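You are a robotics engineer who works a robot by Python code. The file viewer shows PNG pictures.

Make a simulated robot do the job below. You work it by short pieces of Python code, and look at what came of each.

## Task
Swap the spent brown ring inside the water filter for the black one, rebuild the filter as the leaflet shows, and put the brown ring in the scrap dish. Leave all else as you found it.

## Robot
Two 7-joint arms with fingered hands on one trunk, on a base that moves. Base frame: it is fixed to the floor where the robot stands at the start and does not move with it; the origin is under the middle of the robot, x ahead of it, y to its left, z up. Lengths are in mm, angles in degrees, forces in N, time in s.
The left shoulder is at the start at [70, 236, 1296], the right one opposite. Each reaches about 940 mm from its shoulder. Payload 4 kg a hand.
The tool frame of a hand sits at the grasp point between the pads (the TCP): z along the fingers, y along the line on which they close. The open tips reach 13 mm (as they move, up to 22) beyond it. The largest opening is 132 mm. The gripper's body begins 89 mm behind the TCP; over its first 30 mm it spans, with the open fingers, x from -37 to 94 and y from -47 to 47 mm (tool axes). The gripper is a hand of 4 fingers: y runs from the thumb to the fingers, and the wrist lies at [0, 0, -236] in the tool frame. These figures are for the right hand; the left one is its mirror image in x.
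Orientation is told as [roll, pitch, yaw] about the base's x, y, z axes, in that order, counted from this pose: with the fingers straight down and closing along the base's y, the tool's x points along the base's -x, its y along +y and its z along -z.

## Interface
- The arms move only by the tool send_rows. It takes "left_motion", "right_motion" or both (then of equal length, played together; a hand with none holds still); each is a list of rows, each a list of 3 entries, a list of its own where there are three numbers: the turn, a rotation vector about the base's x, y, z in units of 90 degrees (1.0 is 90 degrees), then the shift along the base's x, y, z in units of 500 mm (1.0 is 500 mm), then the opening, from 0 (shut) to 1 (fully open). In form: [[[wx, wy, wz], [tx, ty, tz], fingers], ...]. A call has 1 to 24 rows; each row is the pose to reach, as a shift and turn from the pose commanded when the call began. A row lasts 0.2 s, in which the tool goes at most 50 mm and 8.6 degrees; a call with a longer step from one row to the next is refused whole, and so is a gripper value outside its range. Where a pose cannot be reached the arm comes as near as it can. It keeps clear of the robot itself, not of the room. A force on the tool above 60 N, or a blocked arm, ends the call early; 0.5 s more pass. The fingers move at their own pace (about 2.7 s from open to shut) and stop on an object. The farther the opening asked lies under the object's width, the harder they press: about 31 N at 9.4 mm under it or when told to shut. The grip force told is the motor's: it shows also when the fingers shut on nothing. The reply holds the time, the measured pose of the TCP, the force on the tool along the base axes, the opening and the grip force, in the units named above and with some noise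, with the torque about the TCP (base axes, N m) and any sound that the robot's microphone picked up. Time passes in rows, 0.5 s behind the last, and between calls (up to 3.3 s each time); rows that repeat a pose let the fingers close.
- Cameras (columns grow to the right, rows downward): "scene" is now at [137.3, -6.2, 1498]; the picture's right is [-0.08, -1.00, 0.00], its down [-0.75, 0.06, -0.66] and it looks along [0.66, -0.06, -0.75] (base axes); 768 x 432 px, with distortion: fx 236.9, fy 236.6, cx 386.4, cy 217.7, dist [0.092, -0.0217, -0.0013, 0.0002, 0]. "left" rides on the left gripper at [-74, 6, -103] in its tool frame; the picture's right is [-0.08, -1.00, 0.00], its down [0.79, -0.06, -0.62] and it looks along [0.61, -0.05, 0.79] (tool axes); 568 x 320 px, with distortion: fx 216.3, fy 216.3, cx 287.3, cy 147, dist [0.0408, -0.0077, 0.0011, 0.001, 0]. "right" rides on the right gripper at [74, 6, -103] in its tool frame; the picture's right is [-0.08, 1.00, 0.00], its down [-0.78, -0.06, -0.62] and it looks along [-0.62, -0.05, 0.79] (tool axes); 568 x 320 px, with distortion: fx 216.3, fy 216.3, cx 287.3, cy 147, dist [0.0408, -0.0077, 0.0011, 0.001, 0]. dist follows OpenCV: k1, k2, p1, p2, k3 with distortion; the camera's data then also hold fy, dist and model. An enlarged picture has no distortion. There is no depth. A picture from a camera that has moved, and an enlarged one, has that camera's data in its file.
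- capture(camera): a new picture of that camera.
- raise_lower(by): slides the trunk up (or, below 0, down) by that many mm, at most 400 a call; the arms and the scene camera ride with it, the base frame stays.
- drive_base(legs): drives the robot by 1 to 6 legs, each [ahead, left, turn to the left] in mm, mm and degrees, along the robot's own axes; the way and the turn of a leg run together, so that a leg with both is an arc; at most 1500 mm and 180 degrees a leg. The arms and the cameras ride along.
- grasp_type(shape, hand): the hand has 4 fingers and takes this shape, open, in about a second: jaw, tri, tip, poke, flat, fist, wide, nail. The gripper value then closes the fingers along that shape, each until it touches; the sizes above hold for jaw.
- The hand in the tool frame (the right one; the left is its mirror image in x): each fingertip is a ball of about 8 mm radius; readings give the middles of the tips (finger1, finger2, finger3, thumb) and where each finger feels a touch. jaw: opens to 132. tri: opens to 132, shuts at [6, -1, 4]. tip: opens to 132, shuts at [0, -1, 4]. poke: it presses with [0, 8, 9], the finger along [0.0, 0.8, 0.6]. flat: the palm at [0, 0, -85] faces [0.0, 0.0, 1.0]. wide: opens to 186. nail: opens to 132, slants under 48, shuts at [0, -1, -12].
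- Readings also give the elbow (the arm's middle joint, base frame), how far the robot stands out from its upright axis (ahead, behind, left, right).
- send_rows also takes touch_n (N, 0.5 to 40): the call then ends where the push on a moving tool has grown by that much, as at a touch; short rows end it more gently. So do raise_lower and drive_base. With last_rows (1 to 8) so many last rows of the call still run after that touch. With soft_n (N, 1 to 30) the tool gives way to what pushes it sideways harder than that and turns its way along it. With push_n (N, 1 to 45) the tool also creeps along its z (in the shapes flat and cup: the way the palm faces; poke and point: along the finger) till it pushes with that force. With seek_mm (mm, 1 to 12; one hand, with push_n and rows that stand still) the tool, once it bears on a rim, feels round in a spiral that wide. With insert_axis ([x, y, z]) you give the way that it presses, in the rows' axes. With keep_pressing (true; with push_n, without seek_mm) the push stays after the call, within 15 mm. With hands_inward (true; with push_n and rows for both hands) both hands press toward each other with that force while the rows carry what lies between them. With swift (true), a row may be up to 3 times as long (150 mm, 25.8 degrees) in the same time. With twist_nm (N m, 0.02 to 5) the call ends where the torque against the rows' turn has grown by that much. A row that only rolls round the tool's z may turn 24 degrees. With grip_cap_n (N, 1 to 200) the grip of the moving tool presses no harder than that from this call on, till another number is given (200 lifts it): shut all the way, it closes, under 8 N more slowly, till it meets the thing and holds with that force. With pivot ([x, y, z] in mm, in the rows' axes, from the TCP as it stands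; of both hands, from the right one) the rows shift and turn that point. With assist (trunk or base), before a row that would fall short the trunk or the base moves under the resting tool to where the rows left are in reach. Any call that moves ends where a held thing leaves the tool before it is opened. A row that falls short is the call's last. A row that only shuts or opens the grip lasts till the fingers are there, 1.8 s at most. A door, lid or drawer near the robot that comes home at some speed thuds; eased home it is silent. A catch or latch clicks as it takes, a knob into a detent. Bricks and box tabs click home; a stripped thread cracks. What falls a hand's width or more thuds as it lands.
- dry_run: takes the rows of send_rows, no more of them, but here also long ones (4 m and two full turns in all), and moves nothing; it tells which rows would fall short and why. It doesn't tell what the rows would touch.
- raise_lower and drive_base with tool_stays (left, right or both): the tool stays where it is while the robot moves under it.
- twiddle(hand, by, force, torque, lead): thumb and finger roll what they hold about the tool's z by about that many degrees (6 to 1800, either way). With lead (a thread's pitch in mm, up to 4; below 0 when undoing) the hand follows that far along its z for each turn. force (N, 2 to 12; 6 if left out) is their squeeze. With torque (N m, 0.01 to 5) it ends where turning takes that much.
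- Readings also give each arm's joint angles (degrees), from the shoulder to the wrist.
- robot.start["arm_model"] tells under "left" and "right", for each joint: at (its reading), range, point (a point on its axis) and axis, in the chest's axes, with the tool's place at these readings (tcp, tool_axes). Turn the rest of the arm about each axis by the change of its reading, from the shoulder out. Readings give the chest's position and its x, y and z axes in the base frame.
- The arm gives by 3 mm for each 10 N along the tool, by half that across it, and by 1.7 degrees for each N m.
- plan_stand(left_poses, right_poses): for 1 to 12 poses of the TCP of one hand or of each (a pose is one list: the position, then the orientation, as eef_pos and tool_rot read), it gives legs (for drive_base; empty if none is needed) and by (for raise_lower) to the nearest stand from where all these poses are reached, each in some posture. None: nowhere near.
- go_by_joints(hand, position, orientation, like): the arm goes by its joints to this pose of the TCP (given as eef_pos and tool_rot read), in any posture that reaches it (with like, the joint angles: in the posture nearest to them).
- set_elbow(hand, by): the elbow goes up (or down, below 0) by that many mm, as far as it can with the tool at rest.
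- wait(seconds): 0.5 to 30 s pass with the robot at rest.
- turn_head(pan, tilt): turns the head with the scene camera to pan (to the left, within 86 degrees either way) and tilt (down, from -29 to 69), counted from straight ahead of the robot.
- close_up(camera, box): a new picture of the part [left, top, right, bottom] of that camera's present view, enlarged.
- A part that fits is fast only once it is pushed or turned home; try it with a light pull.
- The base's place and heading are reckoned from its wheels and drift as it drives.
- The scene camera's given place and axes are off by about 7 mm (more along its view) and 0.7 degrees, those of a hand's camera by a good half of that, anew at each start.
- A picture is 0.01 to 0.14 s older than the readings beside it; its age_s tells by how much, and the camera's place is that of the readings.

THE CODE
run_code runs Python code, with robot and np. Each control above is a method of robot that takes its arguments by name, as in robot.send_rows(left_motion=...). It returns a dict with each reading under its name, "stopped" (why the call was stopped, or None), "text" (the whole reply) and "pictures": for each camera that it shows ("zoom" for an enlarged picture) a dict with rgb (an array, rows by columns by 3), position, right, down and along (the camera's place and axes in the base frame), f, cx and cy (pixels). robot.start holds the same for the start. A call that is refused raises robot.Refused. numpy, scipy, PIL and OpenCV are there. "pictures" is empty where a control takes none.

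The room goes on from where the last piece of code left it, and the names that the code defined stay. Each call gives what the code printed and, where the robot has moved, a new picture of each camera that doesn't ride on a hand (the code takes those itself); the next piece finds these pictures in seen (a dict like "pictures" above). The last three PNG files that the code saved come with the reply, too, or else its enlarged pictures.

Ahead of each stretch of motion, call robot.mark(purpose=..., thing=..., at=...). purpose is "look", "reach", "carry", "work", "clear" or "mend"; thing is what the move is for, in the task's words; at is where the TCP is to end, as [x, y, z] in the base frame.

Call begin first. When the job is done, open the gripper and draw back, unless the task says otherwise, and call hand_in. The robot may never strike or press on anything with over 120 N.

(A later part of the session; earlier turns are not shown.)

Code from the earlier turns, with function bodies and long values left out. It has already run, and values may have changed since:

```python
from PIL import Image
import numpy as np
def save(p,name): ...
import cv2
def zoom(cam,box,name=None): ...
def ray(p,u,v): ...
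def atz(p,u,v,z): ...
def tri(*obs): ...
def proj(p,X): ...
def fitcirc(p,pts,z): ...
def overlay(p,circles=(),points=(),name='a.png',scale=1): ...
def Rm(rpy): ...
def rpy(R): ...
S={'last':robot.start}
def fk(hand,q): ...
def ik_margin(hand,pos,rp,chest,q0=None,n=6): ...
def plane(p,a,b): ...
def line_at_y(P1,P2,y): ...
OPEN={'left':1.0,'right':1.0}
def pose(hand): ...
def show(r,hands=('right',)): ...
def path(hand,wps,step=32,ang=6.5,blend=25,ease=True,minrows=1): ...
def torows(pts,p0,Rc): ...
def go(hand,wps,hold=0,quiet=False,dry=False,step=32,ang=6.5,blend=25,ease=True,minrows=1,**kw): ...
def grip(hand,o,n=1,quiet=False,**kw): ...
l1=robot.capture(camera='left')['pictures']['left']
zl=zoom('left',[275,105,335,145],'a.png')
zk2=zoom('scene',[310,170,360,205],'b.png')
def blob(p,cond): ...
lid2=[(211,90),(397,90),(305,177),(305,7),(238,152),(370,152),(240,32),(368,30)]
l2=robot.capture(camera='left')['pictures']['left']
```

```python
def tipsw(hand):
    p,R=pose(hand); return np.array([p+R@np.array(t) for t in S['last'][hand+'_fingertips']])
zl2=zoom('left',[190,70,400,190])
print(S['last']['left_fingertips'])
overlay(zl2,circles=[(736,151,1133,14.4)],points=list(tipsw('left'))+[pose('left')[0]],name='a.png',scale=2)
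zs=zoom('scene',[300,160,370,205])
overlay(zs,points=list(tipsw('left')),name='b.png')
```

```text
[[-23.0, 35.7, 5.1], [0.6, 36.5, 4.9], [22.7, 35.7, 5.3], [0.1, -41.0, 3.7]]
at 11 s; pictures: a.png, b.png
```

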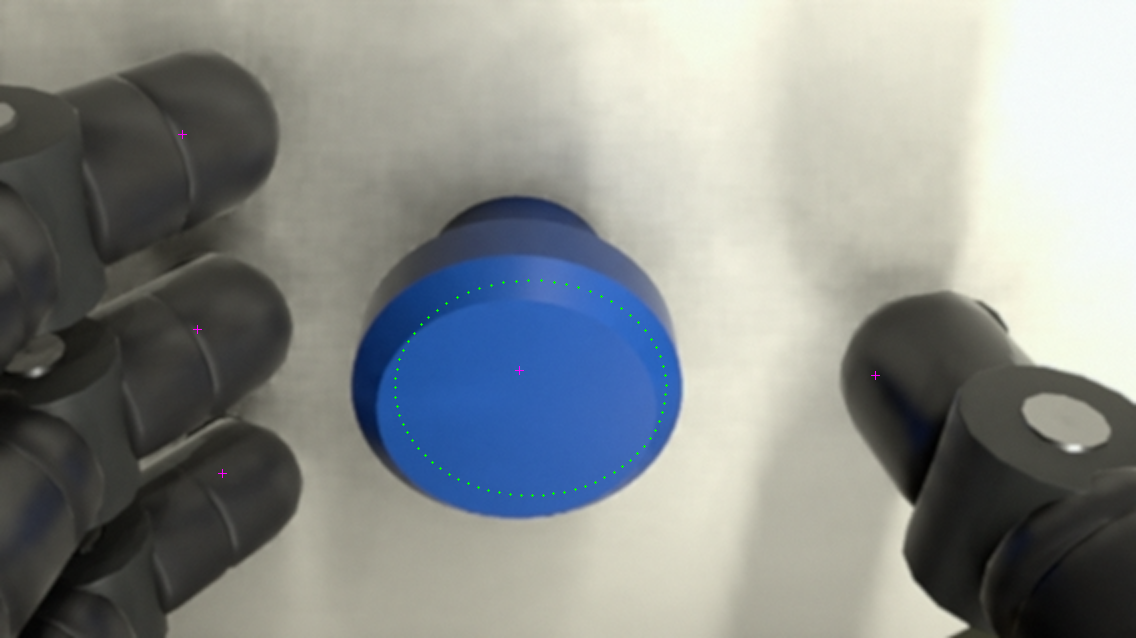

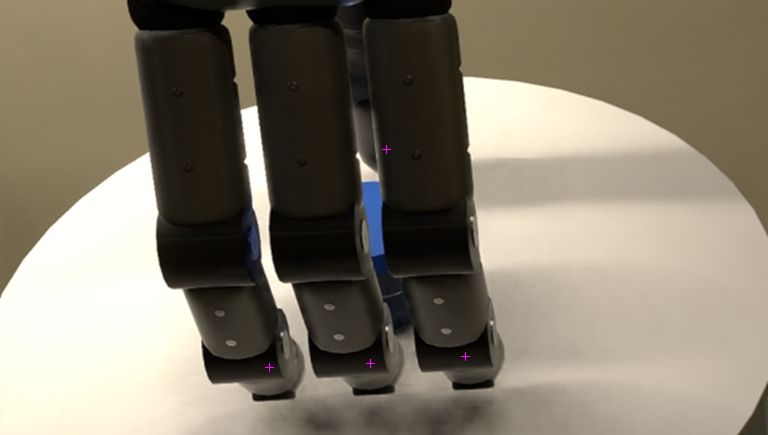

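```python
go('left',[([731,147.5,1127],[0,0,90],0.33)],quiet=True)
r=grip('left',0.0,n=2,grip_cap_n=18)
print(r['left_fingertips'])
LIDG=pose('left')[0].copy()
robot.mark(purpose='carry',thing='lid',at=[600,410,822])
go('left',[(LIDG+[0,0,18],None,None)],step=6,hold=2)
zoom('scene',[285,150,385,235],'b.png'); save(robot.capture(camera='left')['pictures']['left'],'a.png')
```

```text
left pos [ 732.5  148.2 1127. ] rot [-0.1  0.2 90.4] F [ 1.2  0.1 -0.2] T [0.0, -0.01, 0.05] w 20.8 grip 0.2 q [ 129.   11. -126.   88.  -64.   39.  -16.]
  t 13.8 stopped: None ['left_mean force: [-0.02, 0.27, 0.03]', 'left_touch: [[-17.7, 11.4, 1.2], -, -, [-1.0, -14.8, 1.2]]', 'right_mean force: [0.17, -0.06, -0.03]', "left joints allow a turn about the tool's z of: [170.0, -190.0]"]
[[-22.8, 12.5, 5.9], [0.1, 24.0, 6.2], [22.7, 11.3, 4.7], [0.2, -23.8, 3.6]]
left pos [ 732.8  148.4 1144.6] rot [-0.1  0.2 90.4] F [ 0.3  1.1 -2.4] T [0.0, -0.03, -0.02] w 13.8 grip 18.6 q [ 131.   11. -126.   87.  -66.   41.  -17.]
  t 15.6 stopped: None ['left_mean force: [-0.36, -0.1, -1.7]', 'left_touch: [[-19.4, 10.0, -1.2], [-0.2, 20.1, 1.5], -, [0.2, -11.9, -3.1]]', 'right_mean force: [0.21, 0.06, -0.03]', "left joints allow a turn about the tool's z of: [170.0, -190.0]"]
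at 16 s; pictures: scene, b.png, a.png
```

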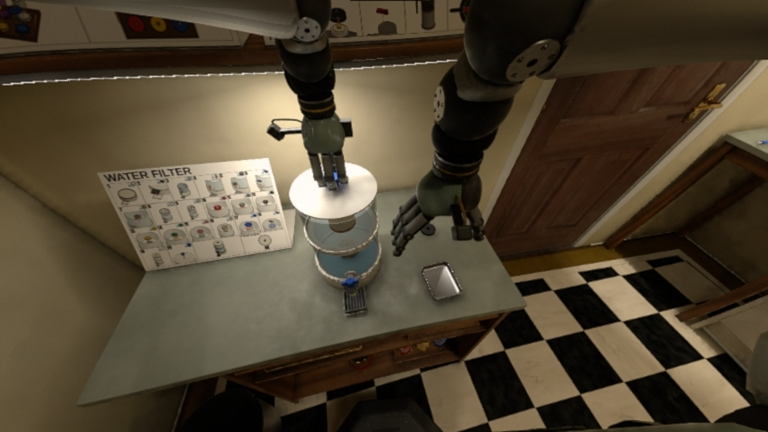

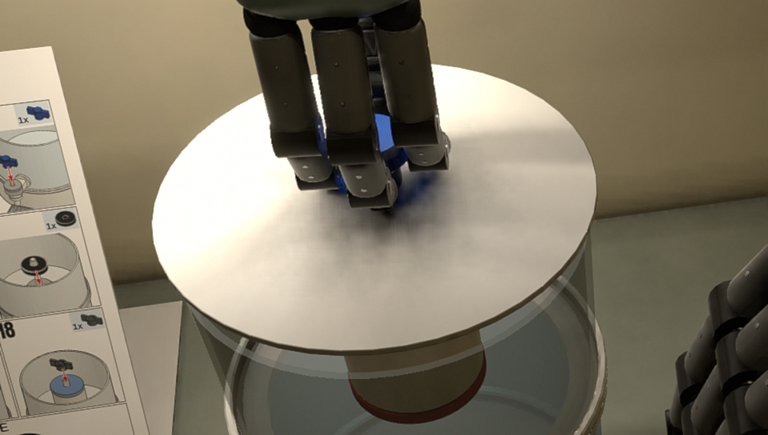

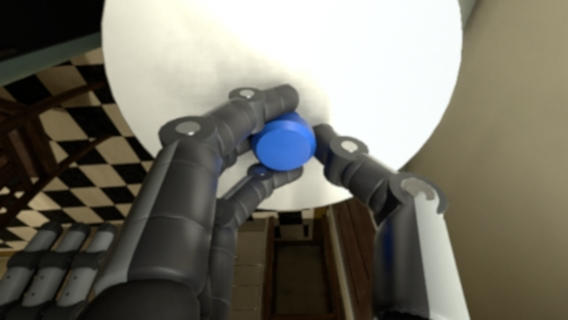

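```python
robot.mark(purpose='carry',thing='lid',at=[615,410,824])
go('left',[([728,160,1165],None,None),([640,385,1150],None,None),([615,410,1050],None,None),([615,410,850],[0,0,90.4],None)],blend=35)
go('left',[([615,410,805],None,None)],step=5,ease=False,touch_n=3)
print(S['last']['left_fingertips'])
zoom('scene',[150,240,320,350],'a.png'); y8=zoom('scene',[290,165,385,255],'b.png')
```

```text
left pos [614.8 409.5 851. ] rot [ 0.3 -0.2 90.2] F [-0.1 -0.5 -1.5] T [-0.03, 0.03, 0.0] w 12.7 grip 17.7 q [  94.   58. -121.  108.  -63.   -6.  -42.]
  t 20.7 stopped: None ['left_touch: [[-19.2, 9.2, 1.1], [-0.2, 17.9, 0.7], -, [0.7, -12.3, -3.0]]', "left joints allow a turn about the tool's z of: [130.0, -220.0]"]
left pos [615.  408.9 827.4] rot [ 0.3 -0.3 90.2] F [-0.1  0.8 -1.3] T [0.03, 0.02, 0.01] w 12.6 grip 17.6 q [  90.   57. -121.  105.  -60.   -8.  -43.]
  t 22.6 stopped: stopped in row 7 (left hand): the force on the tool changed by as much as was asked; the commanded pose now lies on the row's line, as far along as the tool got ['left_touch: [[-19.0, 7.7, 1.5], [-0.3, 17.8, 1.1], -, [0.4, -13.0, -4.1]]', "left joints allow a turn about the tool's z of: [130.0, -220.0]", "stopped in row 7 (left hand): the force on the tool changed by as much as was asked; the commanded pose now lies on the row's line, as far along as the tool got"]
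[[-23.1, 5.3, 5.1], [-0.2, 20.9, 4.9], [22.3, -3.0, 0.5], [-0.8, -17.8, 1.4]]
at 23 s; pictures: scene, a.png, b.png
```

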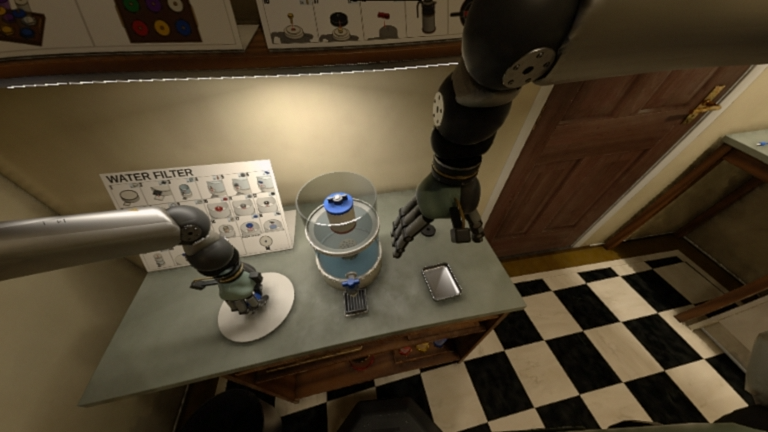

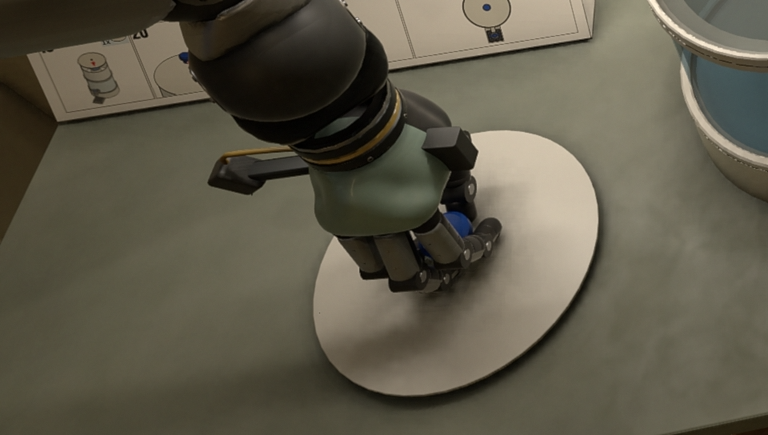

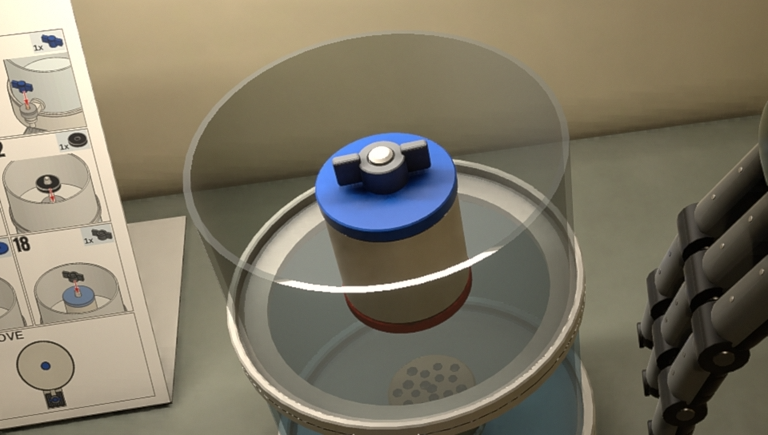

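```python
p=pose('left')[0]
go('left',[(p+[0,0,-2],None,None)],hold=2)
LIDP=pose('left')[0].copy()
robot.mark(purpose='clear',thing='lid',at=[600,440,940])
grip('left',0.45,quiet=True)
go('left',[(LIDP+[0,0,50],None,0.5),([600,440,940],None,0.5)])
y9=zoom('scene',[318,185,360,215],'a.png'); y10=zoom('scene',[200,255,310,350],'b.png')
```

```text
left pos [614.6 408.9 827.3] rot [ 0.3 -0.3 90.3] F [-0.7 -0.3  2.5] T [0.07, 0.0, -0.03] w 12.6 grip 17.5 q [  90.   57. -121.  105.  -60.   -8.  -43.]
  t 23.2 stopped: None ['left_mean force: [-0.03, 1.1, 2.26]', 'left_touch: [[-19.3, 6.6, 3.9], [-0.3, 17.6, 2.1], -, [0.0, -12.5, -2.8]]', 'right_mean force: [0.51, 0.25, 0.19]', "left joints allow a turn about the tool's z of: [130.0, -220.0]"]
left pos [601.3 441.7 938. ] rot [ 0.3 -0.2 90.2] F [-0.2  0.5  0.1] T [0.0, 0.02, 0.0] w 65.5 grip 0.0 q [ 103.   67. -116.  115.  -76.   -1.  -43.]
  t 27.5 stopped: None ["left joints allow a turn about the tool's z of: [130.0, -210.0]"]
at 28 s; pictures: scene, a.png, b.png
```

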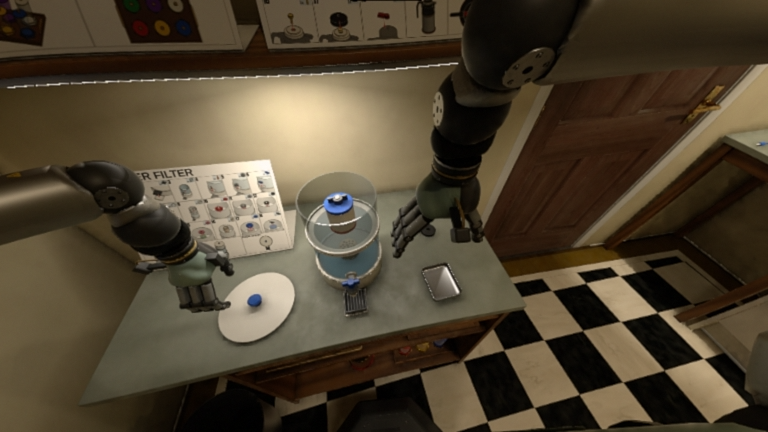

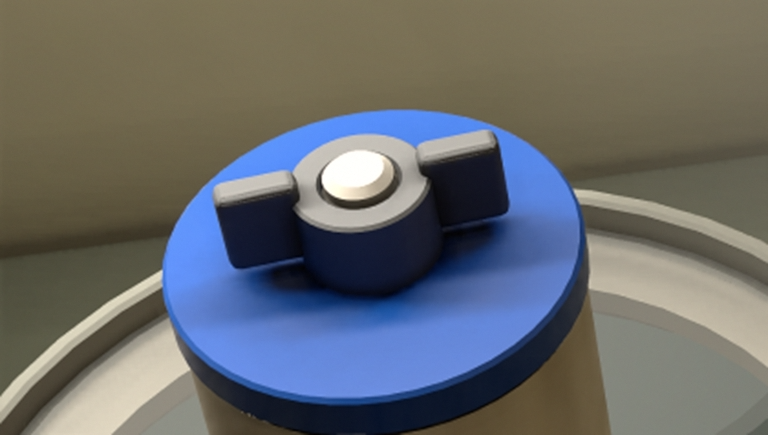

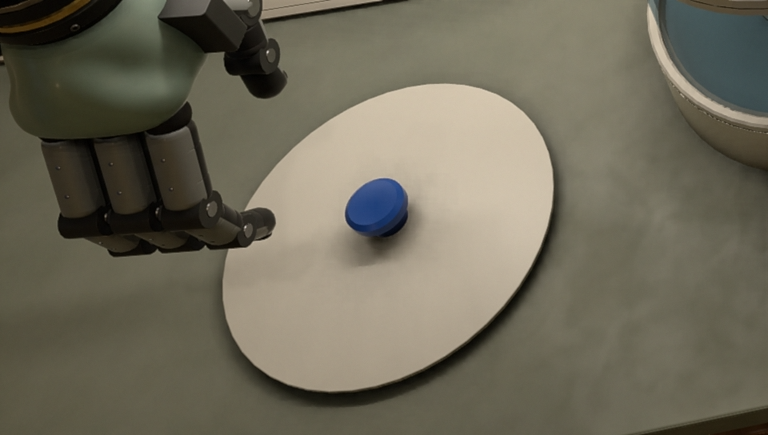

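```python
AX=np.array([736.,151.])
def onaxis(p,pts,ax=AX):
    f=lambda z: np.linalg.norm(fitcirc(p,pts,z)[0]-ax)
    zs=np.arange(780,1200,0.5); z=zs[np.argmin([f(z) for z in zs])]
    c,r,e=fitcirc(p,pts,z); return dict(z=z,c=c,r=round(float(r),1),e=round(float(e),1))
print('rim',onaxis(y8,[(184,180),(569,143),(400,33),(350,292),(250,75),(480,260),(520,70),(220,255)]))
print('cap top',onaxis(y9,[(165,272),(581,222),(400,110),(345,397),(240,160),(500,345),(520,150),(210,360)]))
print('hub top',onaxis(y9,[(293,195),(428,178),(365,134),(355,232),(315,150),(405,218)]))
print('rod top',onaxis(y9,[(322,180),(393,170),(360,150),(355,201)]))
print('red bottom',onaxis(y8,[(347,305),(365,323),(400,332),(440,324),(465,303),(472,280)]))
print('red top',onaxis(y8,[(346,295),(365,313),(400,322),(440,313),(464,291)]))
print('cap bottom',onaxis(y9,[(178,340),(230,405),(330,434),(450,415),(540,350),(588,275)]))
print('hub bottom',onaxis(y9,[(308,268),(335,290),(370,295),(410,284),(440,250)]))
for z in (1075,1080,1085): print(z,'wing ends',atz(y9,214,192,z),atz(y9,495,135,z))
print('lid knob',[atz(y10,376,202,z) for z in (828,833)])
```

```text
rim {'z': np.float64(1097.5), 'c': array([735.9, 151.9]), 'r': 95.5, 'e': 2.6}
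cap top {'z': np.float64(1075.5), 'c': array([735.9, 151.2]), 'r': 35.4, 'e': 1.5}
hub top {'z': np.float64(1091.5), 'c': array([735.9, 150.5]), 'r': 12.0, 'e': 0.5}
rod top {'z': np.float64(1093.0), 'c': array([736.1, 150.8]), 'r': 6.2, 'e': 0.1}
red bottom {'z': np.float64(991.0), 'c': array([736.3, 150. ]), 'r': 37.0, 'e': 0.5}
red top {'z': np.float64(1000.5), 'c': array([736.2, 149.3]), 'r': 36.9, 'e': 0.4}
cap bottom {'z': np.float64(1067.5), 'c': array([736.1, 151.3]), 'r': 36.4, 'e': 1.4}
hub bottom {'z': np.float64(1076.0), 'c': array([735.9, 150.7]), 'r': 11.9, 'e': 0.0}
1075 wing ends [ 753.1  179.9 1075. ] [ 763.9  130.3 1075. ]
1080 wing ends [ 747.8  178.6 1080. ] [ 758.4  129.6 1080. ]
1085 wing ends [ 742.5  177.2 1085. ] [ 753.   128.8 1085. ]
lid knob [array([613.8, 414.7, 828. ]), array([611.5, 412.1, 833. ])]
at 28 s; pictures: none, as the robot has not moved
```

```python
robot.mark(purpose='reach',thing='wing nut',at=[732,148,1090])
go('right',[([690,100,1150],[0,0,-58],0.55),([732,148,1130],[0,0,-78],0.4)],ang=7.5)
OBS=[]
def cap(hand='right'):
    p=robot.capture(camera=hand)['pictures'][hand]; p['tcp']=pose(hand); return p
def zcap(box,hand='right',name=None):
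    p=zoom(hand,box,name); p['tcp']=pose(hand); p['tips']=tipsw(hand); return p
c1=cap(); save(c1,'a.png')
q1=zcap([190,60,400,190]); overlay(q1,circles=[(732,148,1093,6.2),(732,148,1075.5,36)],points=list(tipsw('right')),name='b.png',scale=2)
print(S['last']['right_fingertips'])
```

```text
right pos [ 731.5  147.1 1129.8] rot [  0.3   0.2 -78.1] F [-0.1  0.6 -0.3] T [0.02, 0.0, -0.01] w 52.8 grip 0.0 q [ 121.  -10. -117.   65.  -74.   41.  152.]
  t 31.0 stopped: None ["right joints allow a turn about the tool's z of: [20.0, -140.0]"]
[[23.6, 34.1, 5.6], [0.1, 34.0, 4.8], [-22.7, 34.4, 4.3], [0.0, -35.4, 3.0]]
at 31 s; pictures: scene, a.png, b.png
```

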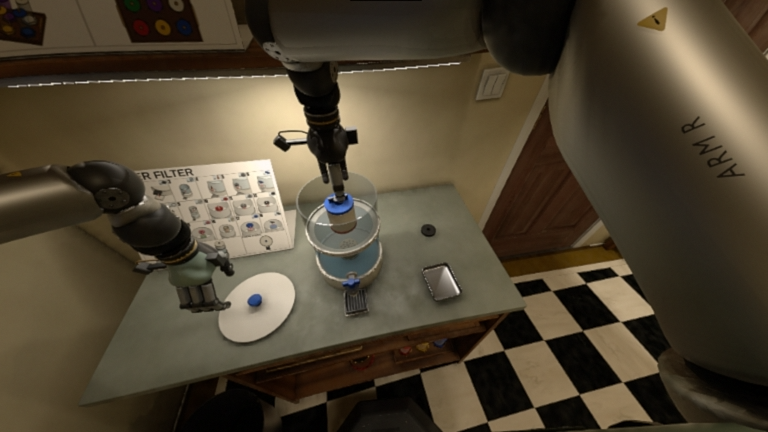

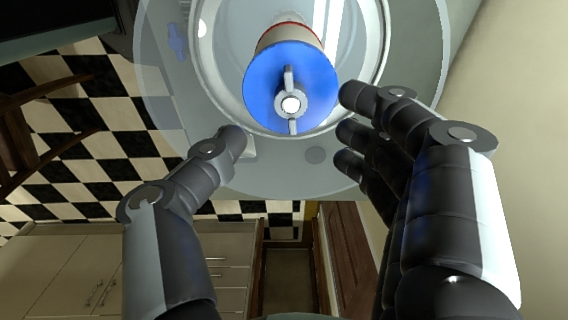

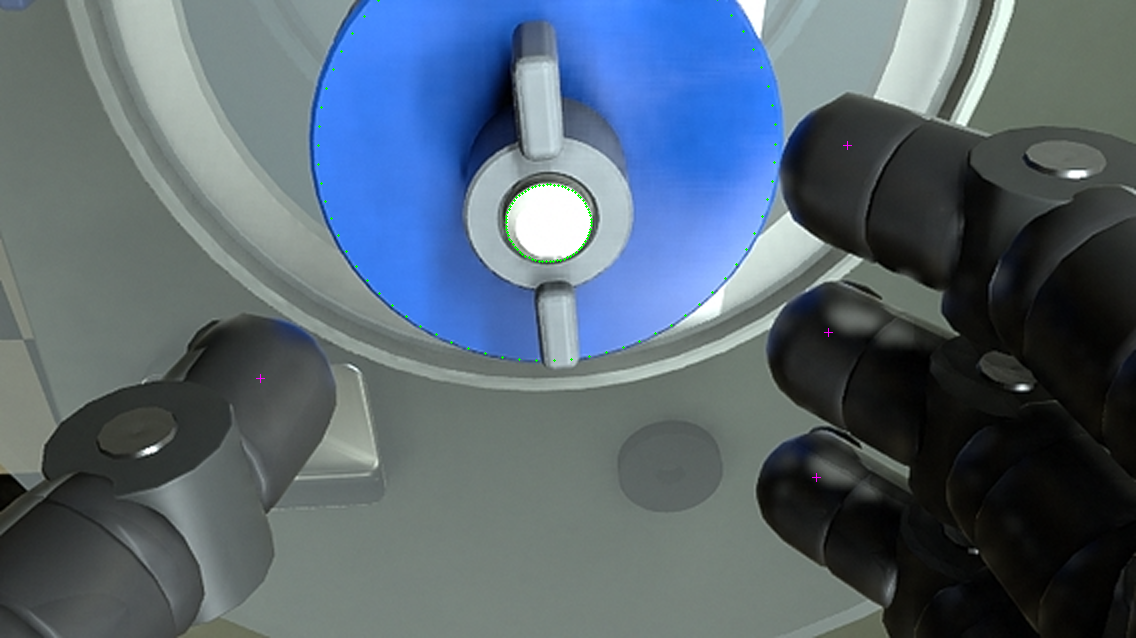

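```python
rows=[[[0,0,a/90],[0,0,-40/500],0.2] for a in np.arange(0,331,15)]
print(robot.dry_run(right_motion=[[[0,0,float(w[0][2])],w[1],w[2]] for w in rows])['text'])
```

```text
every row is in reach
right fingertips at the last pose, as now bent (base frame): [[770.0, 158.0, 1085.0], [763.0, 136.0, 1085.0], [756.0, 115.0, 1085.0], [696.0, 158.0, 1087.0]]
at 31 s; pictures: scene
```

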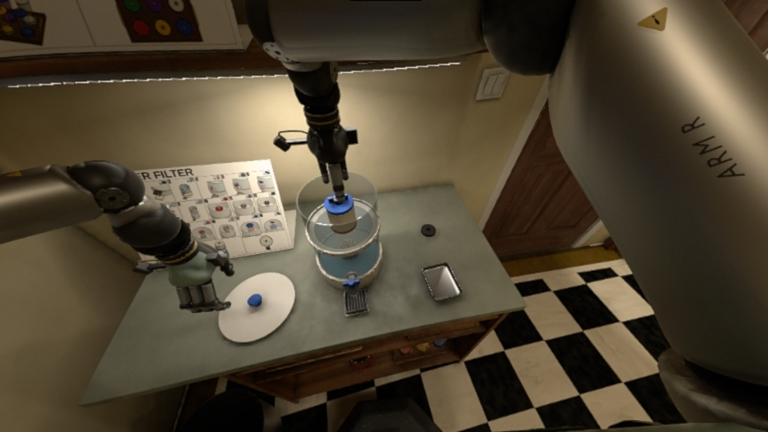

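```python
def h(u,v): return ((u+0.5)/2-0.5,(v+0.5)/2-0.5)
a=atz(q1,*h(535,58),1093);b=atz(q1,*h(560,362),1093); print(a,b,np.degrees(np.arctan2(*(a-b)[1::-1])))
yaw0=float(np.degrees(np.arctan2(*(a-b)[1::-1]))-180); print(yaw0)
OBS.append((q1,h(549,222)))
go('right',[([732,149,1092],[0,0,yaw0],0.3)],step=20)
q2=zcap([220,90,360,190]); overlay(q2,circles=[(732,148,1093,6.2)],points=list(tipsw('right')),name='a.png',scale=2)
zoom('scene',[318,180,360,215],'b.png');
```

```text
[ 727.   171.6 1093. ] [ 737.2  124.1 1093. ] 102.17770902594089
-77.82229097405911
right pos [ 731.9  149.7 1093.4] rot [  0.   -0.2 -77.6] F [1.6 0.4 3.6] T [0.09, -0.1, -0.03] w 37.9 grip 0.0 q [ 117.  -10. -117.   66.  -72.   37.  152.]
  t 32.3 stopped: None ['right_touch: [[21.5, 27.1, 13.8], [2.2, 25.9, 14.2], -, -]', "right joints allow a turn about the tool's z of: [20.0, -140.0]"]
at 32 s; pictures: scene, a.png, b.png
```

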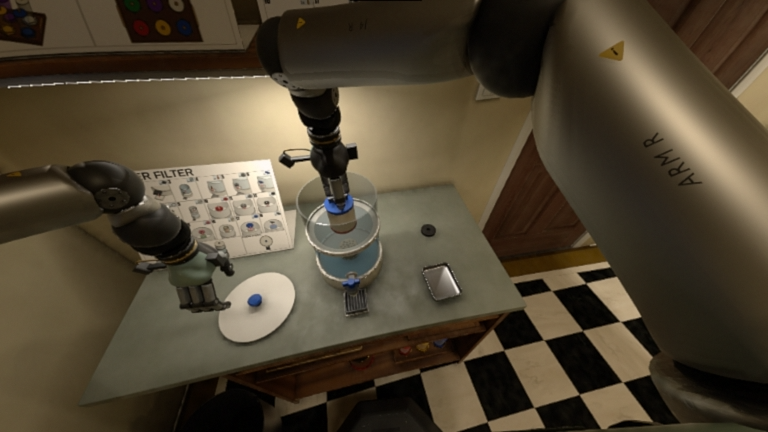

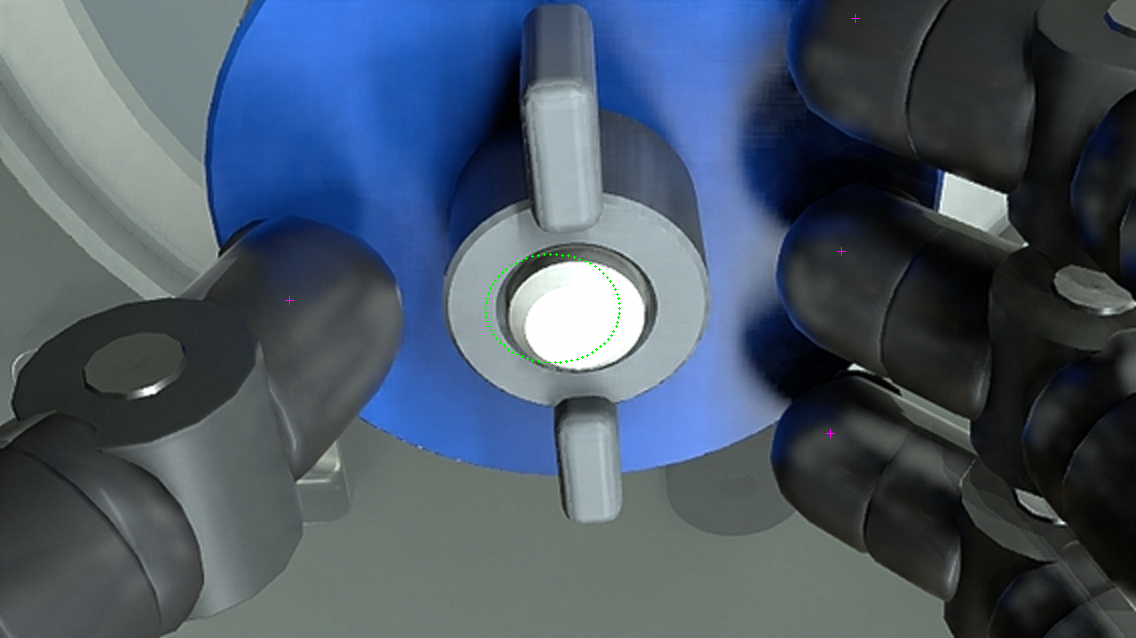

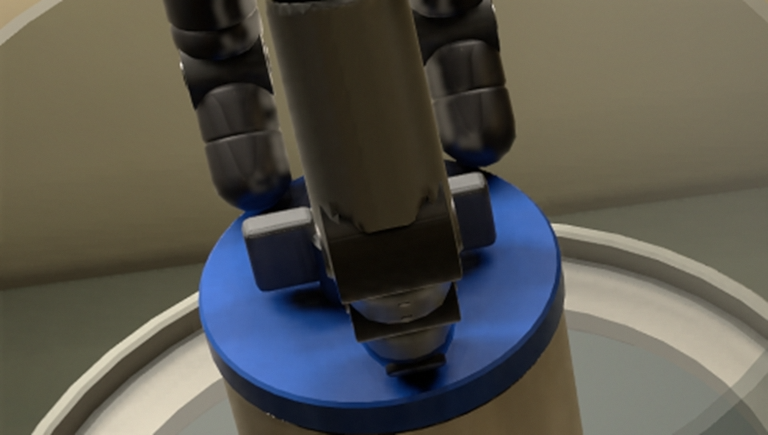

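```python
go('right',[([733.7,149.6,1096],[0,0,yaw0],0.24)],quiet=True)
r=grip('right',0.0,n=4,grip_cap_n=20); print(r['right_fingertips'])
q3=zcap([220,90,360,190]); overlay(q3,circles=[(734,149,1097,6.2)],points=list(tipsw('right')),name='a.png',scale=2)
zoom('scene',[318,180,360,215],'b.png');
```

```text
right pos [ 733.3  149.1 1093.9] rot [  0.   -0.2 -77.8] F [ 1.2 -0.9  0.1] T [-0.04, -0.05, 0.08] w 11.3 grip 16.2 q [ 117.  -10. -117.   65.  -72.   37.  152.]
  t 35.0 stopped: None ['left_mean force: [-0.18, 0.06, 0.07]', 'right_mean force: [0.74, -0.27, 0.44]', 'right_touch: [[23.4, 4.7, 5.2], [2.1, 12.7, 4.9], [-20.8, 3.7, 5.6], [2.4, -11.1, 3.3]]', "right joints allow a turn about the tool's z of: [20.0, -140.0]"]
[[22.1, 9.9, 5.4], [1.0, 18.0, 6.5], [-23.3, 8.3, 6.0], [-0.2, -17.3, 2.9]]
at 35 s; pictures: scene, a.png, b.png
```

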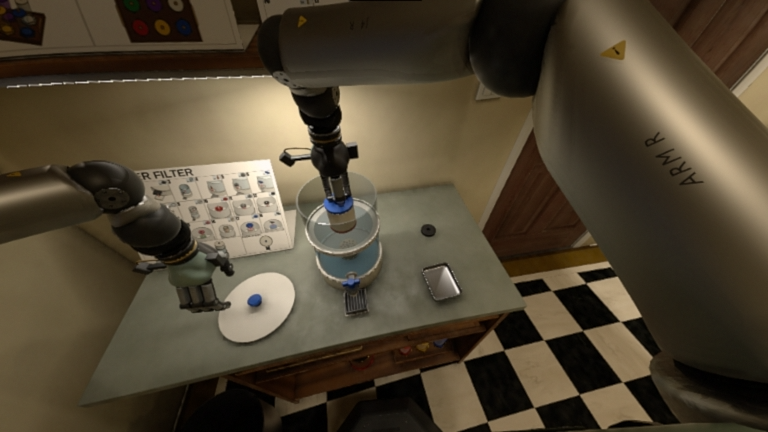

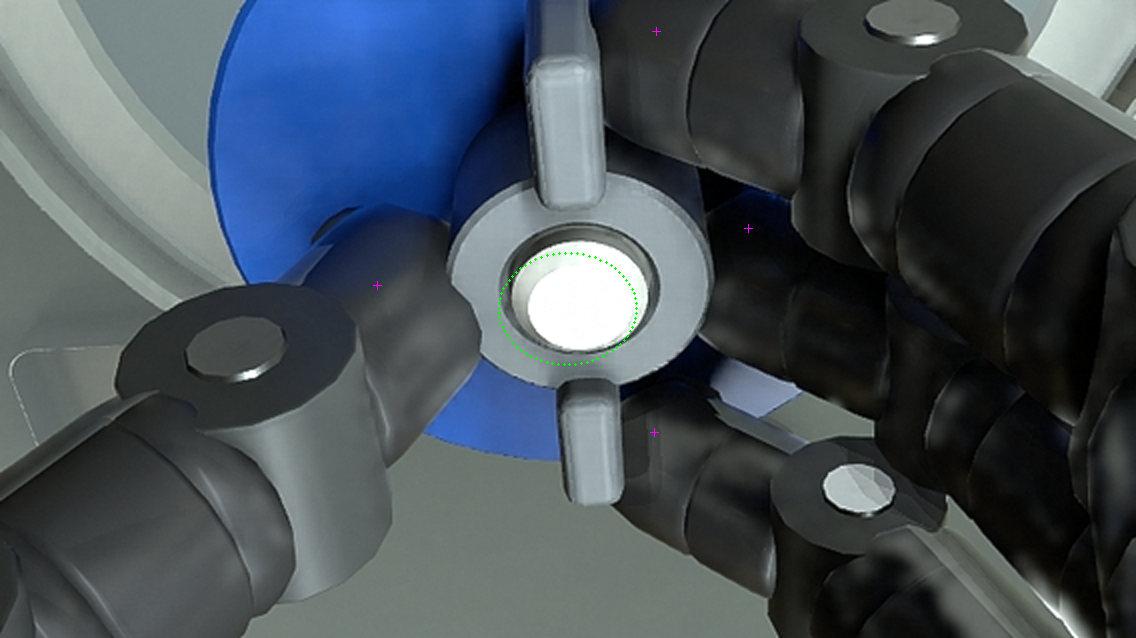

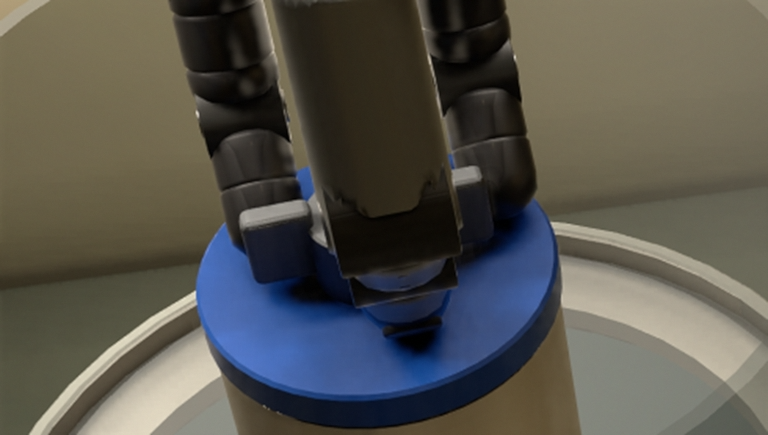

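```python
def turn(deg,pitch,piv,per=8.0,dz=0,hold=0,shift=(0,0),**kw):
    n=int(np.ceil(abs(deg)/per)); rows=[]
    for k in range(1,n+1):
        f=k/n; a=deg*f
        rows.append([[0,0,a/90],[shift[0]*f/500,shift[1]*f/500,(pitch*a/360+dz*f)/500],float(OPEN['right'])])
    rows+=[rows[-1]]*hold
    if piv is not None: kw['pivot']=[float(piv[0]),float(piv[1]),0.0]
    r=robot.send_rows(right_motion=rows,**kw); S['last']=r; show(r); return r
def pivot_now(t=(2.0,0.8)):
    p,R=pose('right'); return (R@np.array([t[0],t[1],0]))[:2]
robot.mark(purpose='work',thing='wing nut',at=[733,150,1096])
zA=zoom('scene',[295,170,395,320])
r=turn(40,3,pivot_now(),per=5,hold=2,twist_nm=0.9); print(r['right_fingertips'])
q4=zcap([220,90,360,190],name='a.png')
zB=zoom('scene',[295,170,395,320])
Image.fromarray(np.hstack([zA['rgb'][:,200:570],zB['rgb'][:,200:570]]).astype(np.uint8)).save('b.png')
```

```text
right pos [ 734.1  148.8 1095.4] rot [ -0.3   0.2 -38. ] F [-0.2  0.7  0.4] T [0.03, -0.06, 0.01] w 11.2 grip 20.3 q [ 122.  -12. -126.   69.  -61.   44.  120.]
  t 37.7 stopped: None ['left_mean force: [-0.17, -0.05, -0.36]', 'right_mean force: [-0.21, 1.25, -0.06]', 'right_touch: [[23.0, 3.9, 4.8], [2.4, 12.4, 5.3], [-18.8, 2.7, 4.8], [2.0, -10.5, 3.0]]', "right joints allow a turn about the tool's z of: [60.0, -100.0]"]
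[[22.1, 9.9, 5.4], [0.0, 16.8, 5.0], [-23.6, 6.4, 5.5], [-0.2, -17.3, 2.9]]
at 38 s; pictures: scene, a.png, b.png
```

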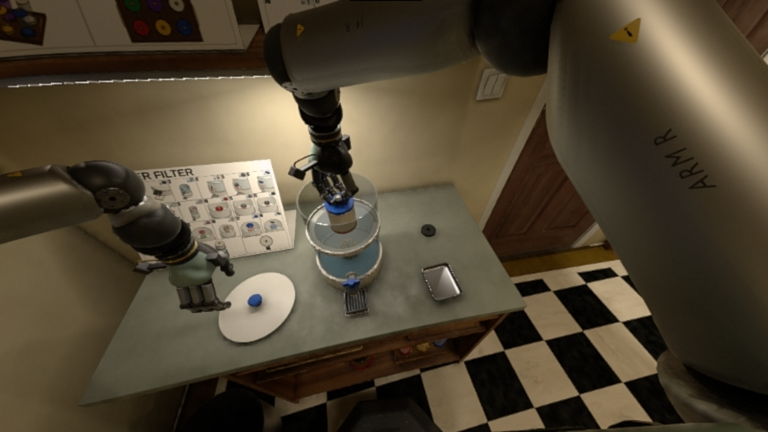

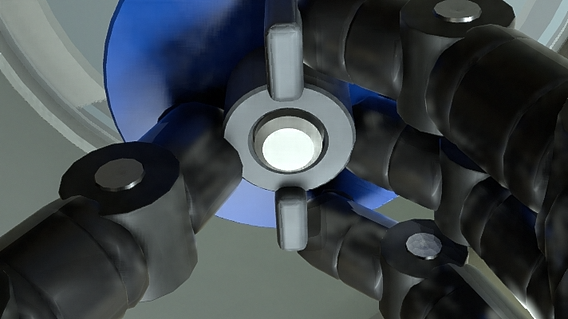

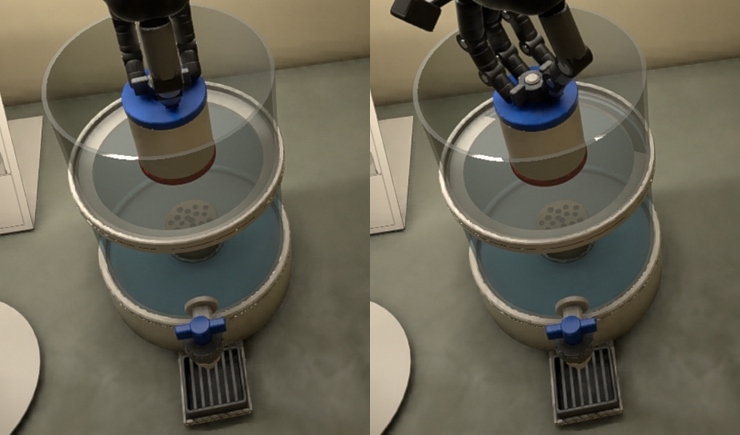

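```python
r=turn(100,6,pivot_now(),per=12.5,hold=2,twist_nm=0.9); print(r['right_fingertips'])
q5=zcap([220,90,360,190],name='a.png')
zoom('scene',[318,180,360,215],'b.png');
```

```text
right pos [ 734.8  152.4 1096.5] rot [ 0.1  0.2 62.1] F [-1.7  2.4 -3.4] T [0.07, 0.05, -0.05] w 10.8 grip 19.9 q [ 124.  -13. -129.   70.  -56.   47.   23.]
  t 39.8 stopped: None ['left_mean force: [-0.17, -0.17, -0.23]', 'right_mean force: [-0.76, 2.3, -2.94]', 'right_touch: [[22.4, 3.5, 4.8], [2.0, 11.9, 5.0], [-18.1, 3.0, 5.9], [1.7, -9.9, 3.9]]', "right joints allow a turn about the tool's z of: [160.0, -80.0]"]
[[22.1, 9.9, 5.4], [0.0, 16.8, 5.0], [-23.6, 6.4, 5.5], [-0.3, -15.6, 3.0]]
at 40 s; pictures: scene, a.png, b.png
```

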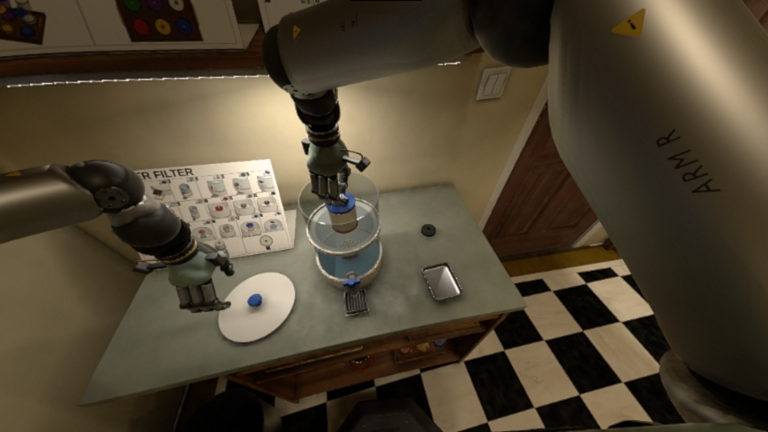

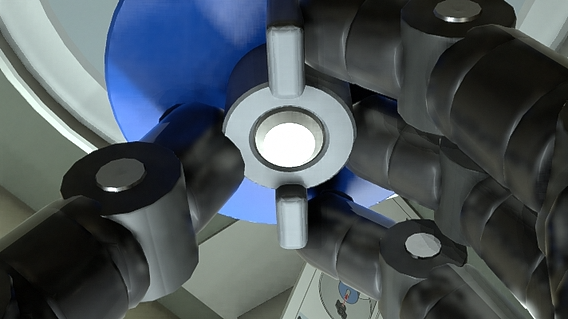

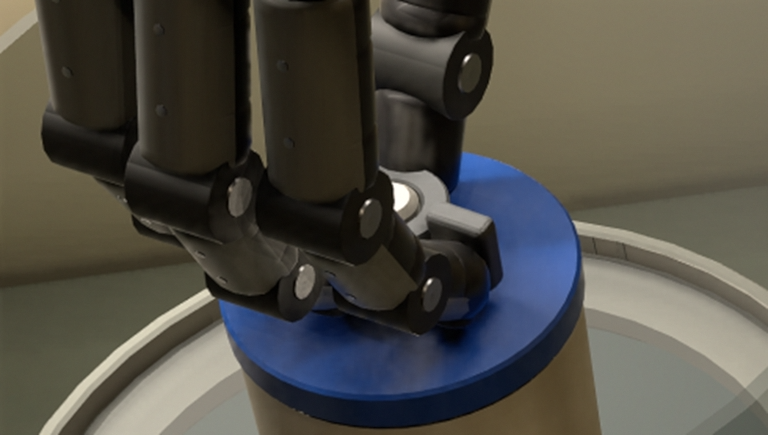

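```python
zC=zoom('scene',[295,170,395,320])
print(zA['position'],zC['position'],zA['along']*100,zC['along']*100)
A=np.asarray(zA['rgb']).astype(np.uint8);C=np.asarray(zC['rgb']).astype(np.uint8)
mix=np.dstack([A.mean(2),C.mean(2),C.mean(2)]).astype(np.uint8)[:,200:570]
Image.fromarray(mix).resize((740,870),Image.LANCZOS).save('a.png')
zD=zoom('scene',[290,165,385,255],'b.png')
```

```text
[ 300.5   66.5 1503.2] [ 300.5   67.7 1502.7] [ 65.7  -5.6 -75.2] [ 65.7  -5.7 -75.2]
at 40 s; pictures: a.png, b.png
```

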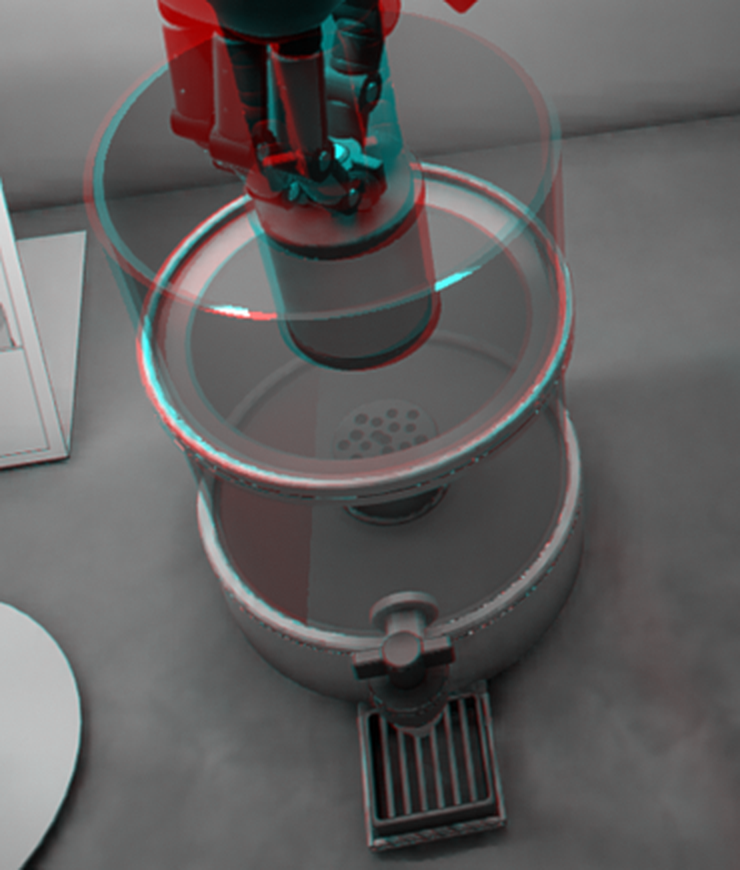

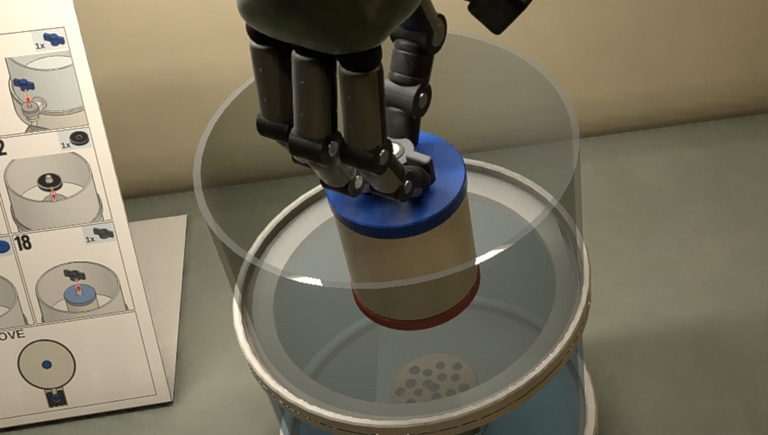

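```python
r=turn(40,2.5,pivot_now((3.0,0.8)),per=10,hold=2,dz=-0.7,shift=(-0.5,3.0),twist_nm=0.9)
def cmpA(name='a.png'):
    z=zoom('scene',[295,170,395,320]); C=np.asarray(z['rgb']).astype(np.uint8)
    mix=np.dstack([A.mean(2),C.mean(2),C.mean(2)]).astype(np.uint8)[:300,200:570]
    Image.fromarray(mix).resize((740,600),Image.LANCZOS).save(name); print(z['position'])
cmpA()
q6=zcap([220,90,360,190],name='b.png')
```

```text
right pos [ 732.9  157.2 1096.6] rot [  0.    0.2 102. ] F [ 0.7 -0.9 -0.9] T [0.01, 0.02, -0.04] w 10.6 grip 20.0 q [ 124.  -13. -128.   70.  -57.   46.  -17.]
  t 41.7 stopped: None ['left_mean force: [-0.13, -0.07, -0.21]', 'right_mean force: [-0.29, -1.13, -0.68]', 'right_touch: [[23.0, 4.2, 5.2], [2.1, 10.8, 5.3], [-19.1, 3.2, 5.6], [1.9, -10.3, 3.3]]', "right joints allow a turn about the tool's z of: [200.0, -80.0]"]
[ 300.6   66.7 1504.5]
at 42 s; pictures: scene, a.png, b.png
```

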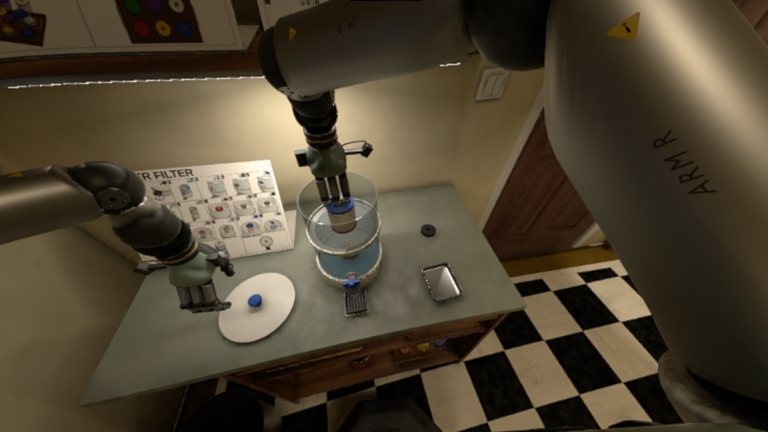

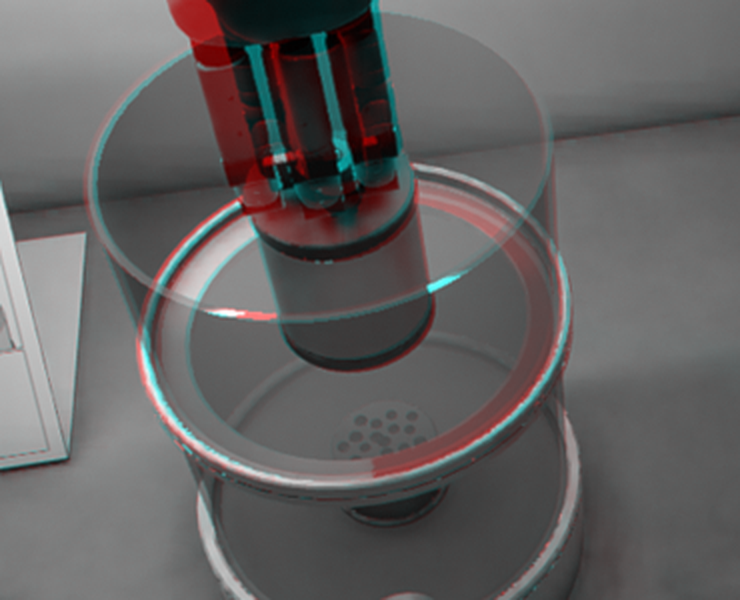

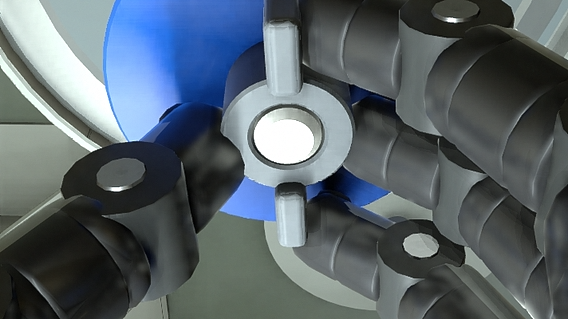

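```python
r=turn(146,3,pivot_now((4.3,-0.3)),per=15,hold=2,twist_nm=0.9)
cmpA()
q7=zcap([220,90,360,190],name='b.png')
zoom('scene',[318,180,360,215],'c.png');
```

```text
right pos [ 731.5  146.9 1097.8] rot [  -0.3   -0.3 -111.5] F [-1.5 -2.3 -3.3] T [0.0, 0.01, -0.08] w 9.8 grip 20.0 q [ 128.  -14. -135.   74.  -44.   50. -156.]
  t 44.3 stopped: None ['left_mean force: [0.11, 0.03, 0.14]', 'right_mean force: [-2.0, -1.9, -2.77]', 'right_touch: [[23.6, 3.9, 4.7], [2.2, 11.3, 4.6], [-18.3, 3.0, 4.9], [2.0, -10.4, 3.7]]', "right joints allow a turn about the tool's z of: [350.0, -30.0]"]
[ 300.    66.5 1504.2]
at 44 s; pictures: scene, a.png, b.png, c.png
```

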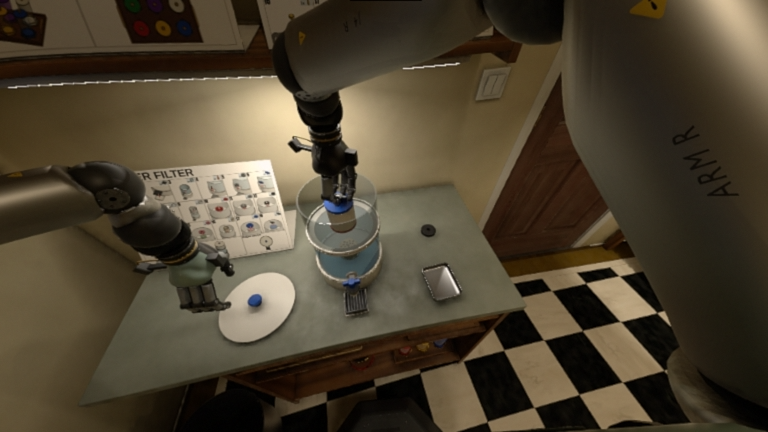

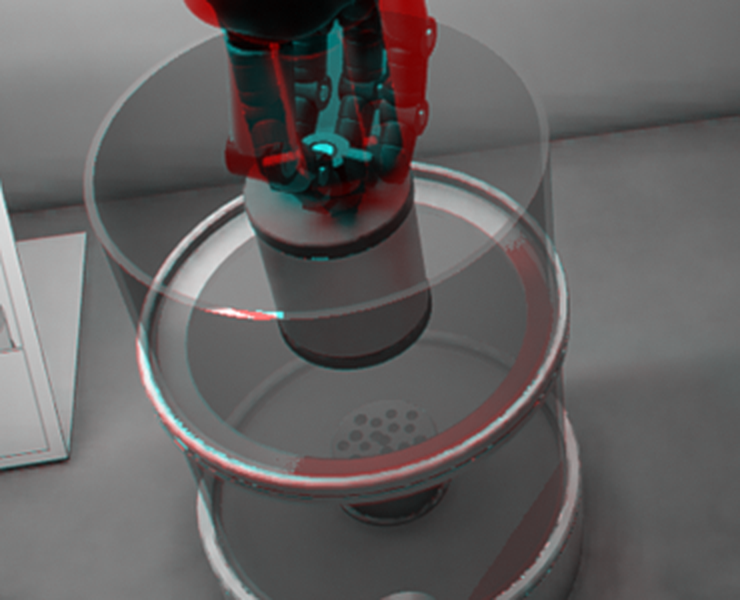

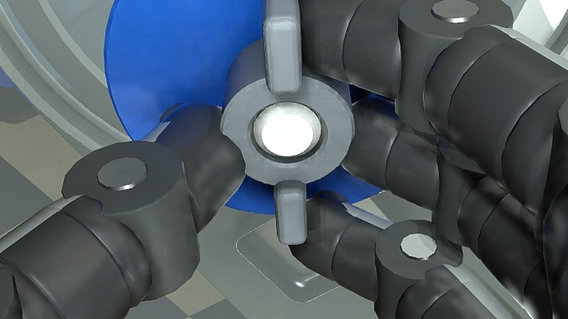

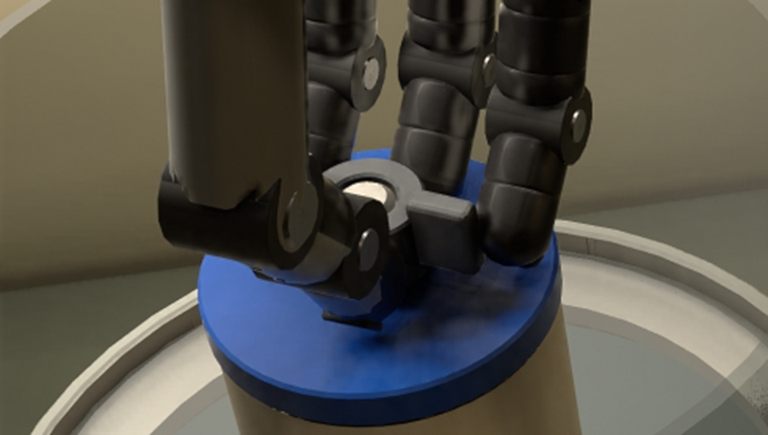

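```python
r=turn(21.5,2,pivot_now((4.3,-0.3)),per=11,dz=-0.5,shift=(-0.7,-0.7),twist_nm=0.9)
TURNED=348
def rewind(deg,target,lift=20,op=0.29):
    p0=pose('right')[0]; d=np.array(target,float)-p0
    rows=[[[0,0,0],[0,0,0],op],[[0,0,0],[0,0,lift*0.7/500],op]]
    n=int(np.ceil(abs(deg)/23.5))
    for k in range(1,n+1):
        f=k/n; rows.append([[0,0,deg*f/90],[d[0]*f/500,d[1]*f/500,(lift+max(d[2],0)*f)/500],op])
    rows.append([[0,0,deg/90],[d[0]/500,d[1]/500,(d[2]+lift*0.5)/500],op])
    rows.append([[0,0,deg/90],[d[0]/500,d[1]/500,d[2]/500],op])
    r=robot.send_rows(right_motion=rows); S['last']=r; OPEN['right']=op; show(r); return r
rewind(-360,[733,151.8,1097])
q8=zcap([220,90,360,190]); overlay(q8,points=list(tipsw('right')),name='a.png',scale=2)
cmpA('b.png')
```

```text
right pos [ 733.2  148.2 1098. ] rot [ -0.5  -0.1 -90.2] F [-0.4 -0.6 -3.1] T [-0.01, -0.04, -0.02] w 9.7 grip 20.4 q [ 131.  -15. -139.   75.  -37.   52. -172.]
  t 45.1 stopped: None ['right_touch: [[23.0, 3.9, 5.2], [2.4, 11.5, 5.4], [-17.9, 3.4, 5.3], [2.4, -9.5, 4.3]]', "right joints allow a turn about the tool's z of: [360.0, 0.0]"]
Traceback (most recent call last):
  File "code38", line 13, in <module>
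    rewind(-360,[733,151.8,1097])
    ~~~~~~^^^^^^^^^^^^^^^^^^^^^^^
  File "code38", line 12, in rewind
    r=robot.send_rows(right_motion=rows); S['last']=r; OPEN['right']=op; show(r); return r
Refused: row 3 steps farther than a row can; nothing moved
at 45 s; pictures: scene
```

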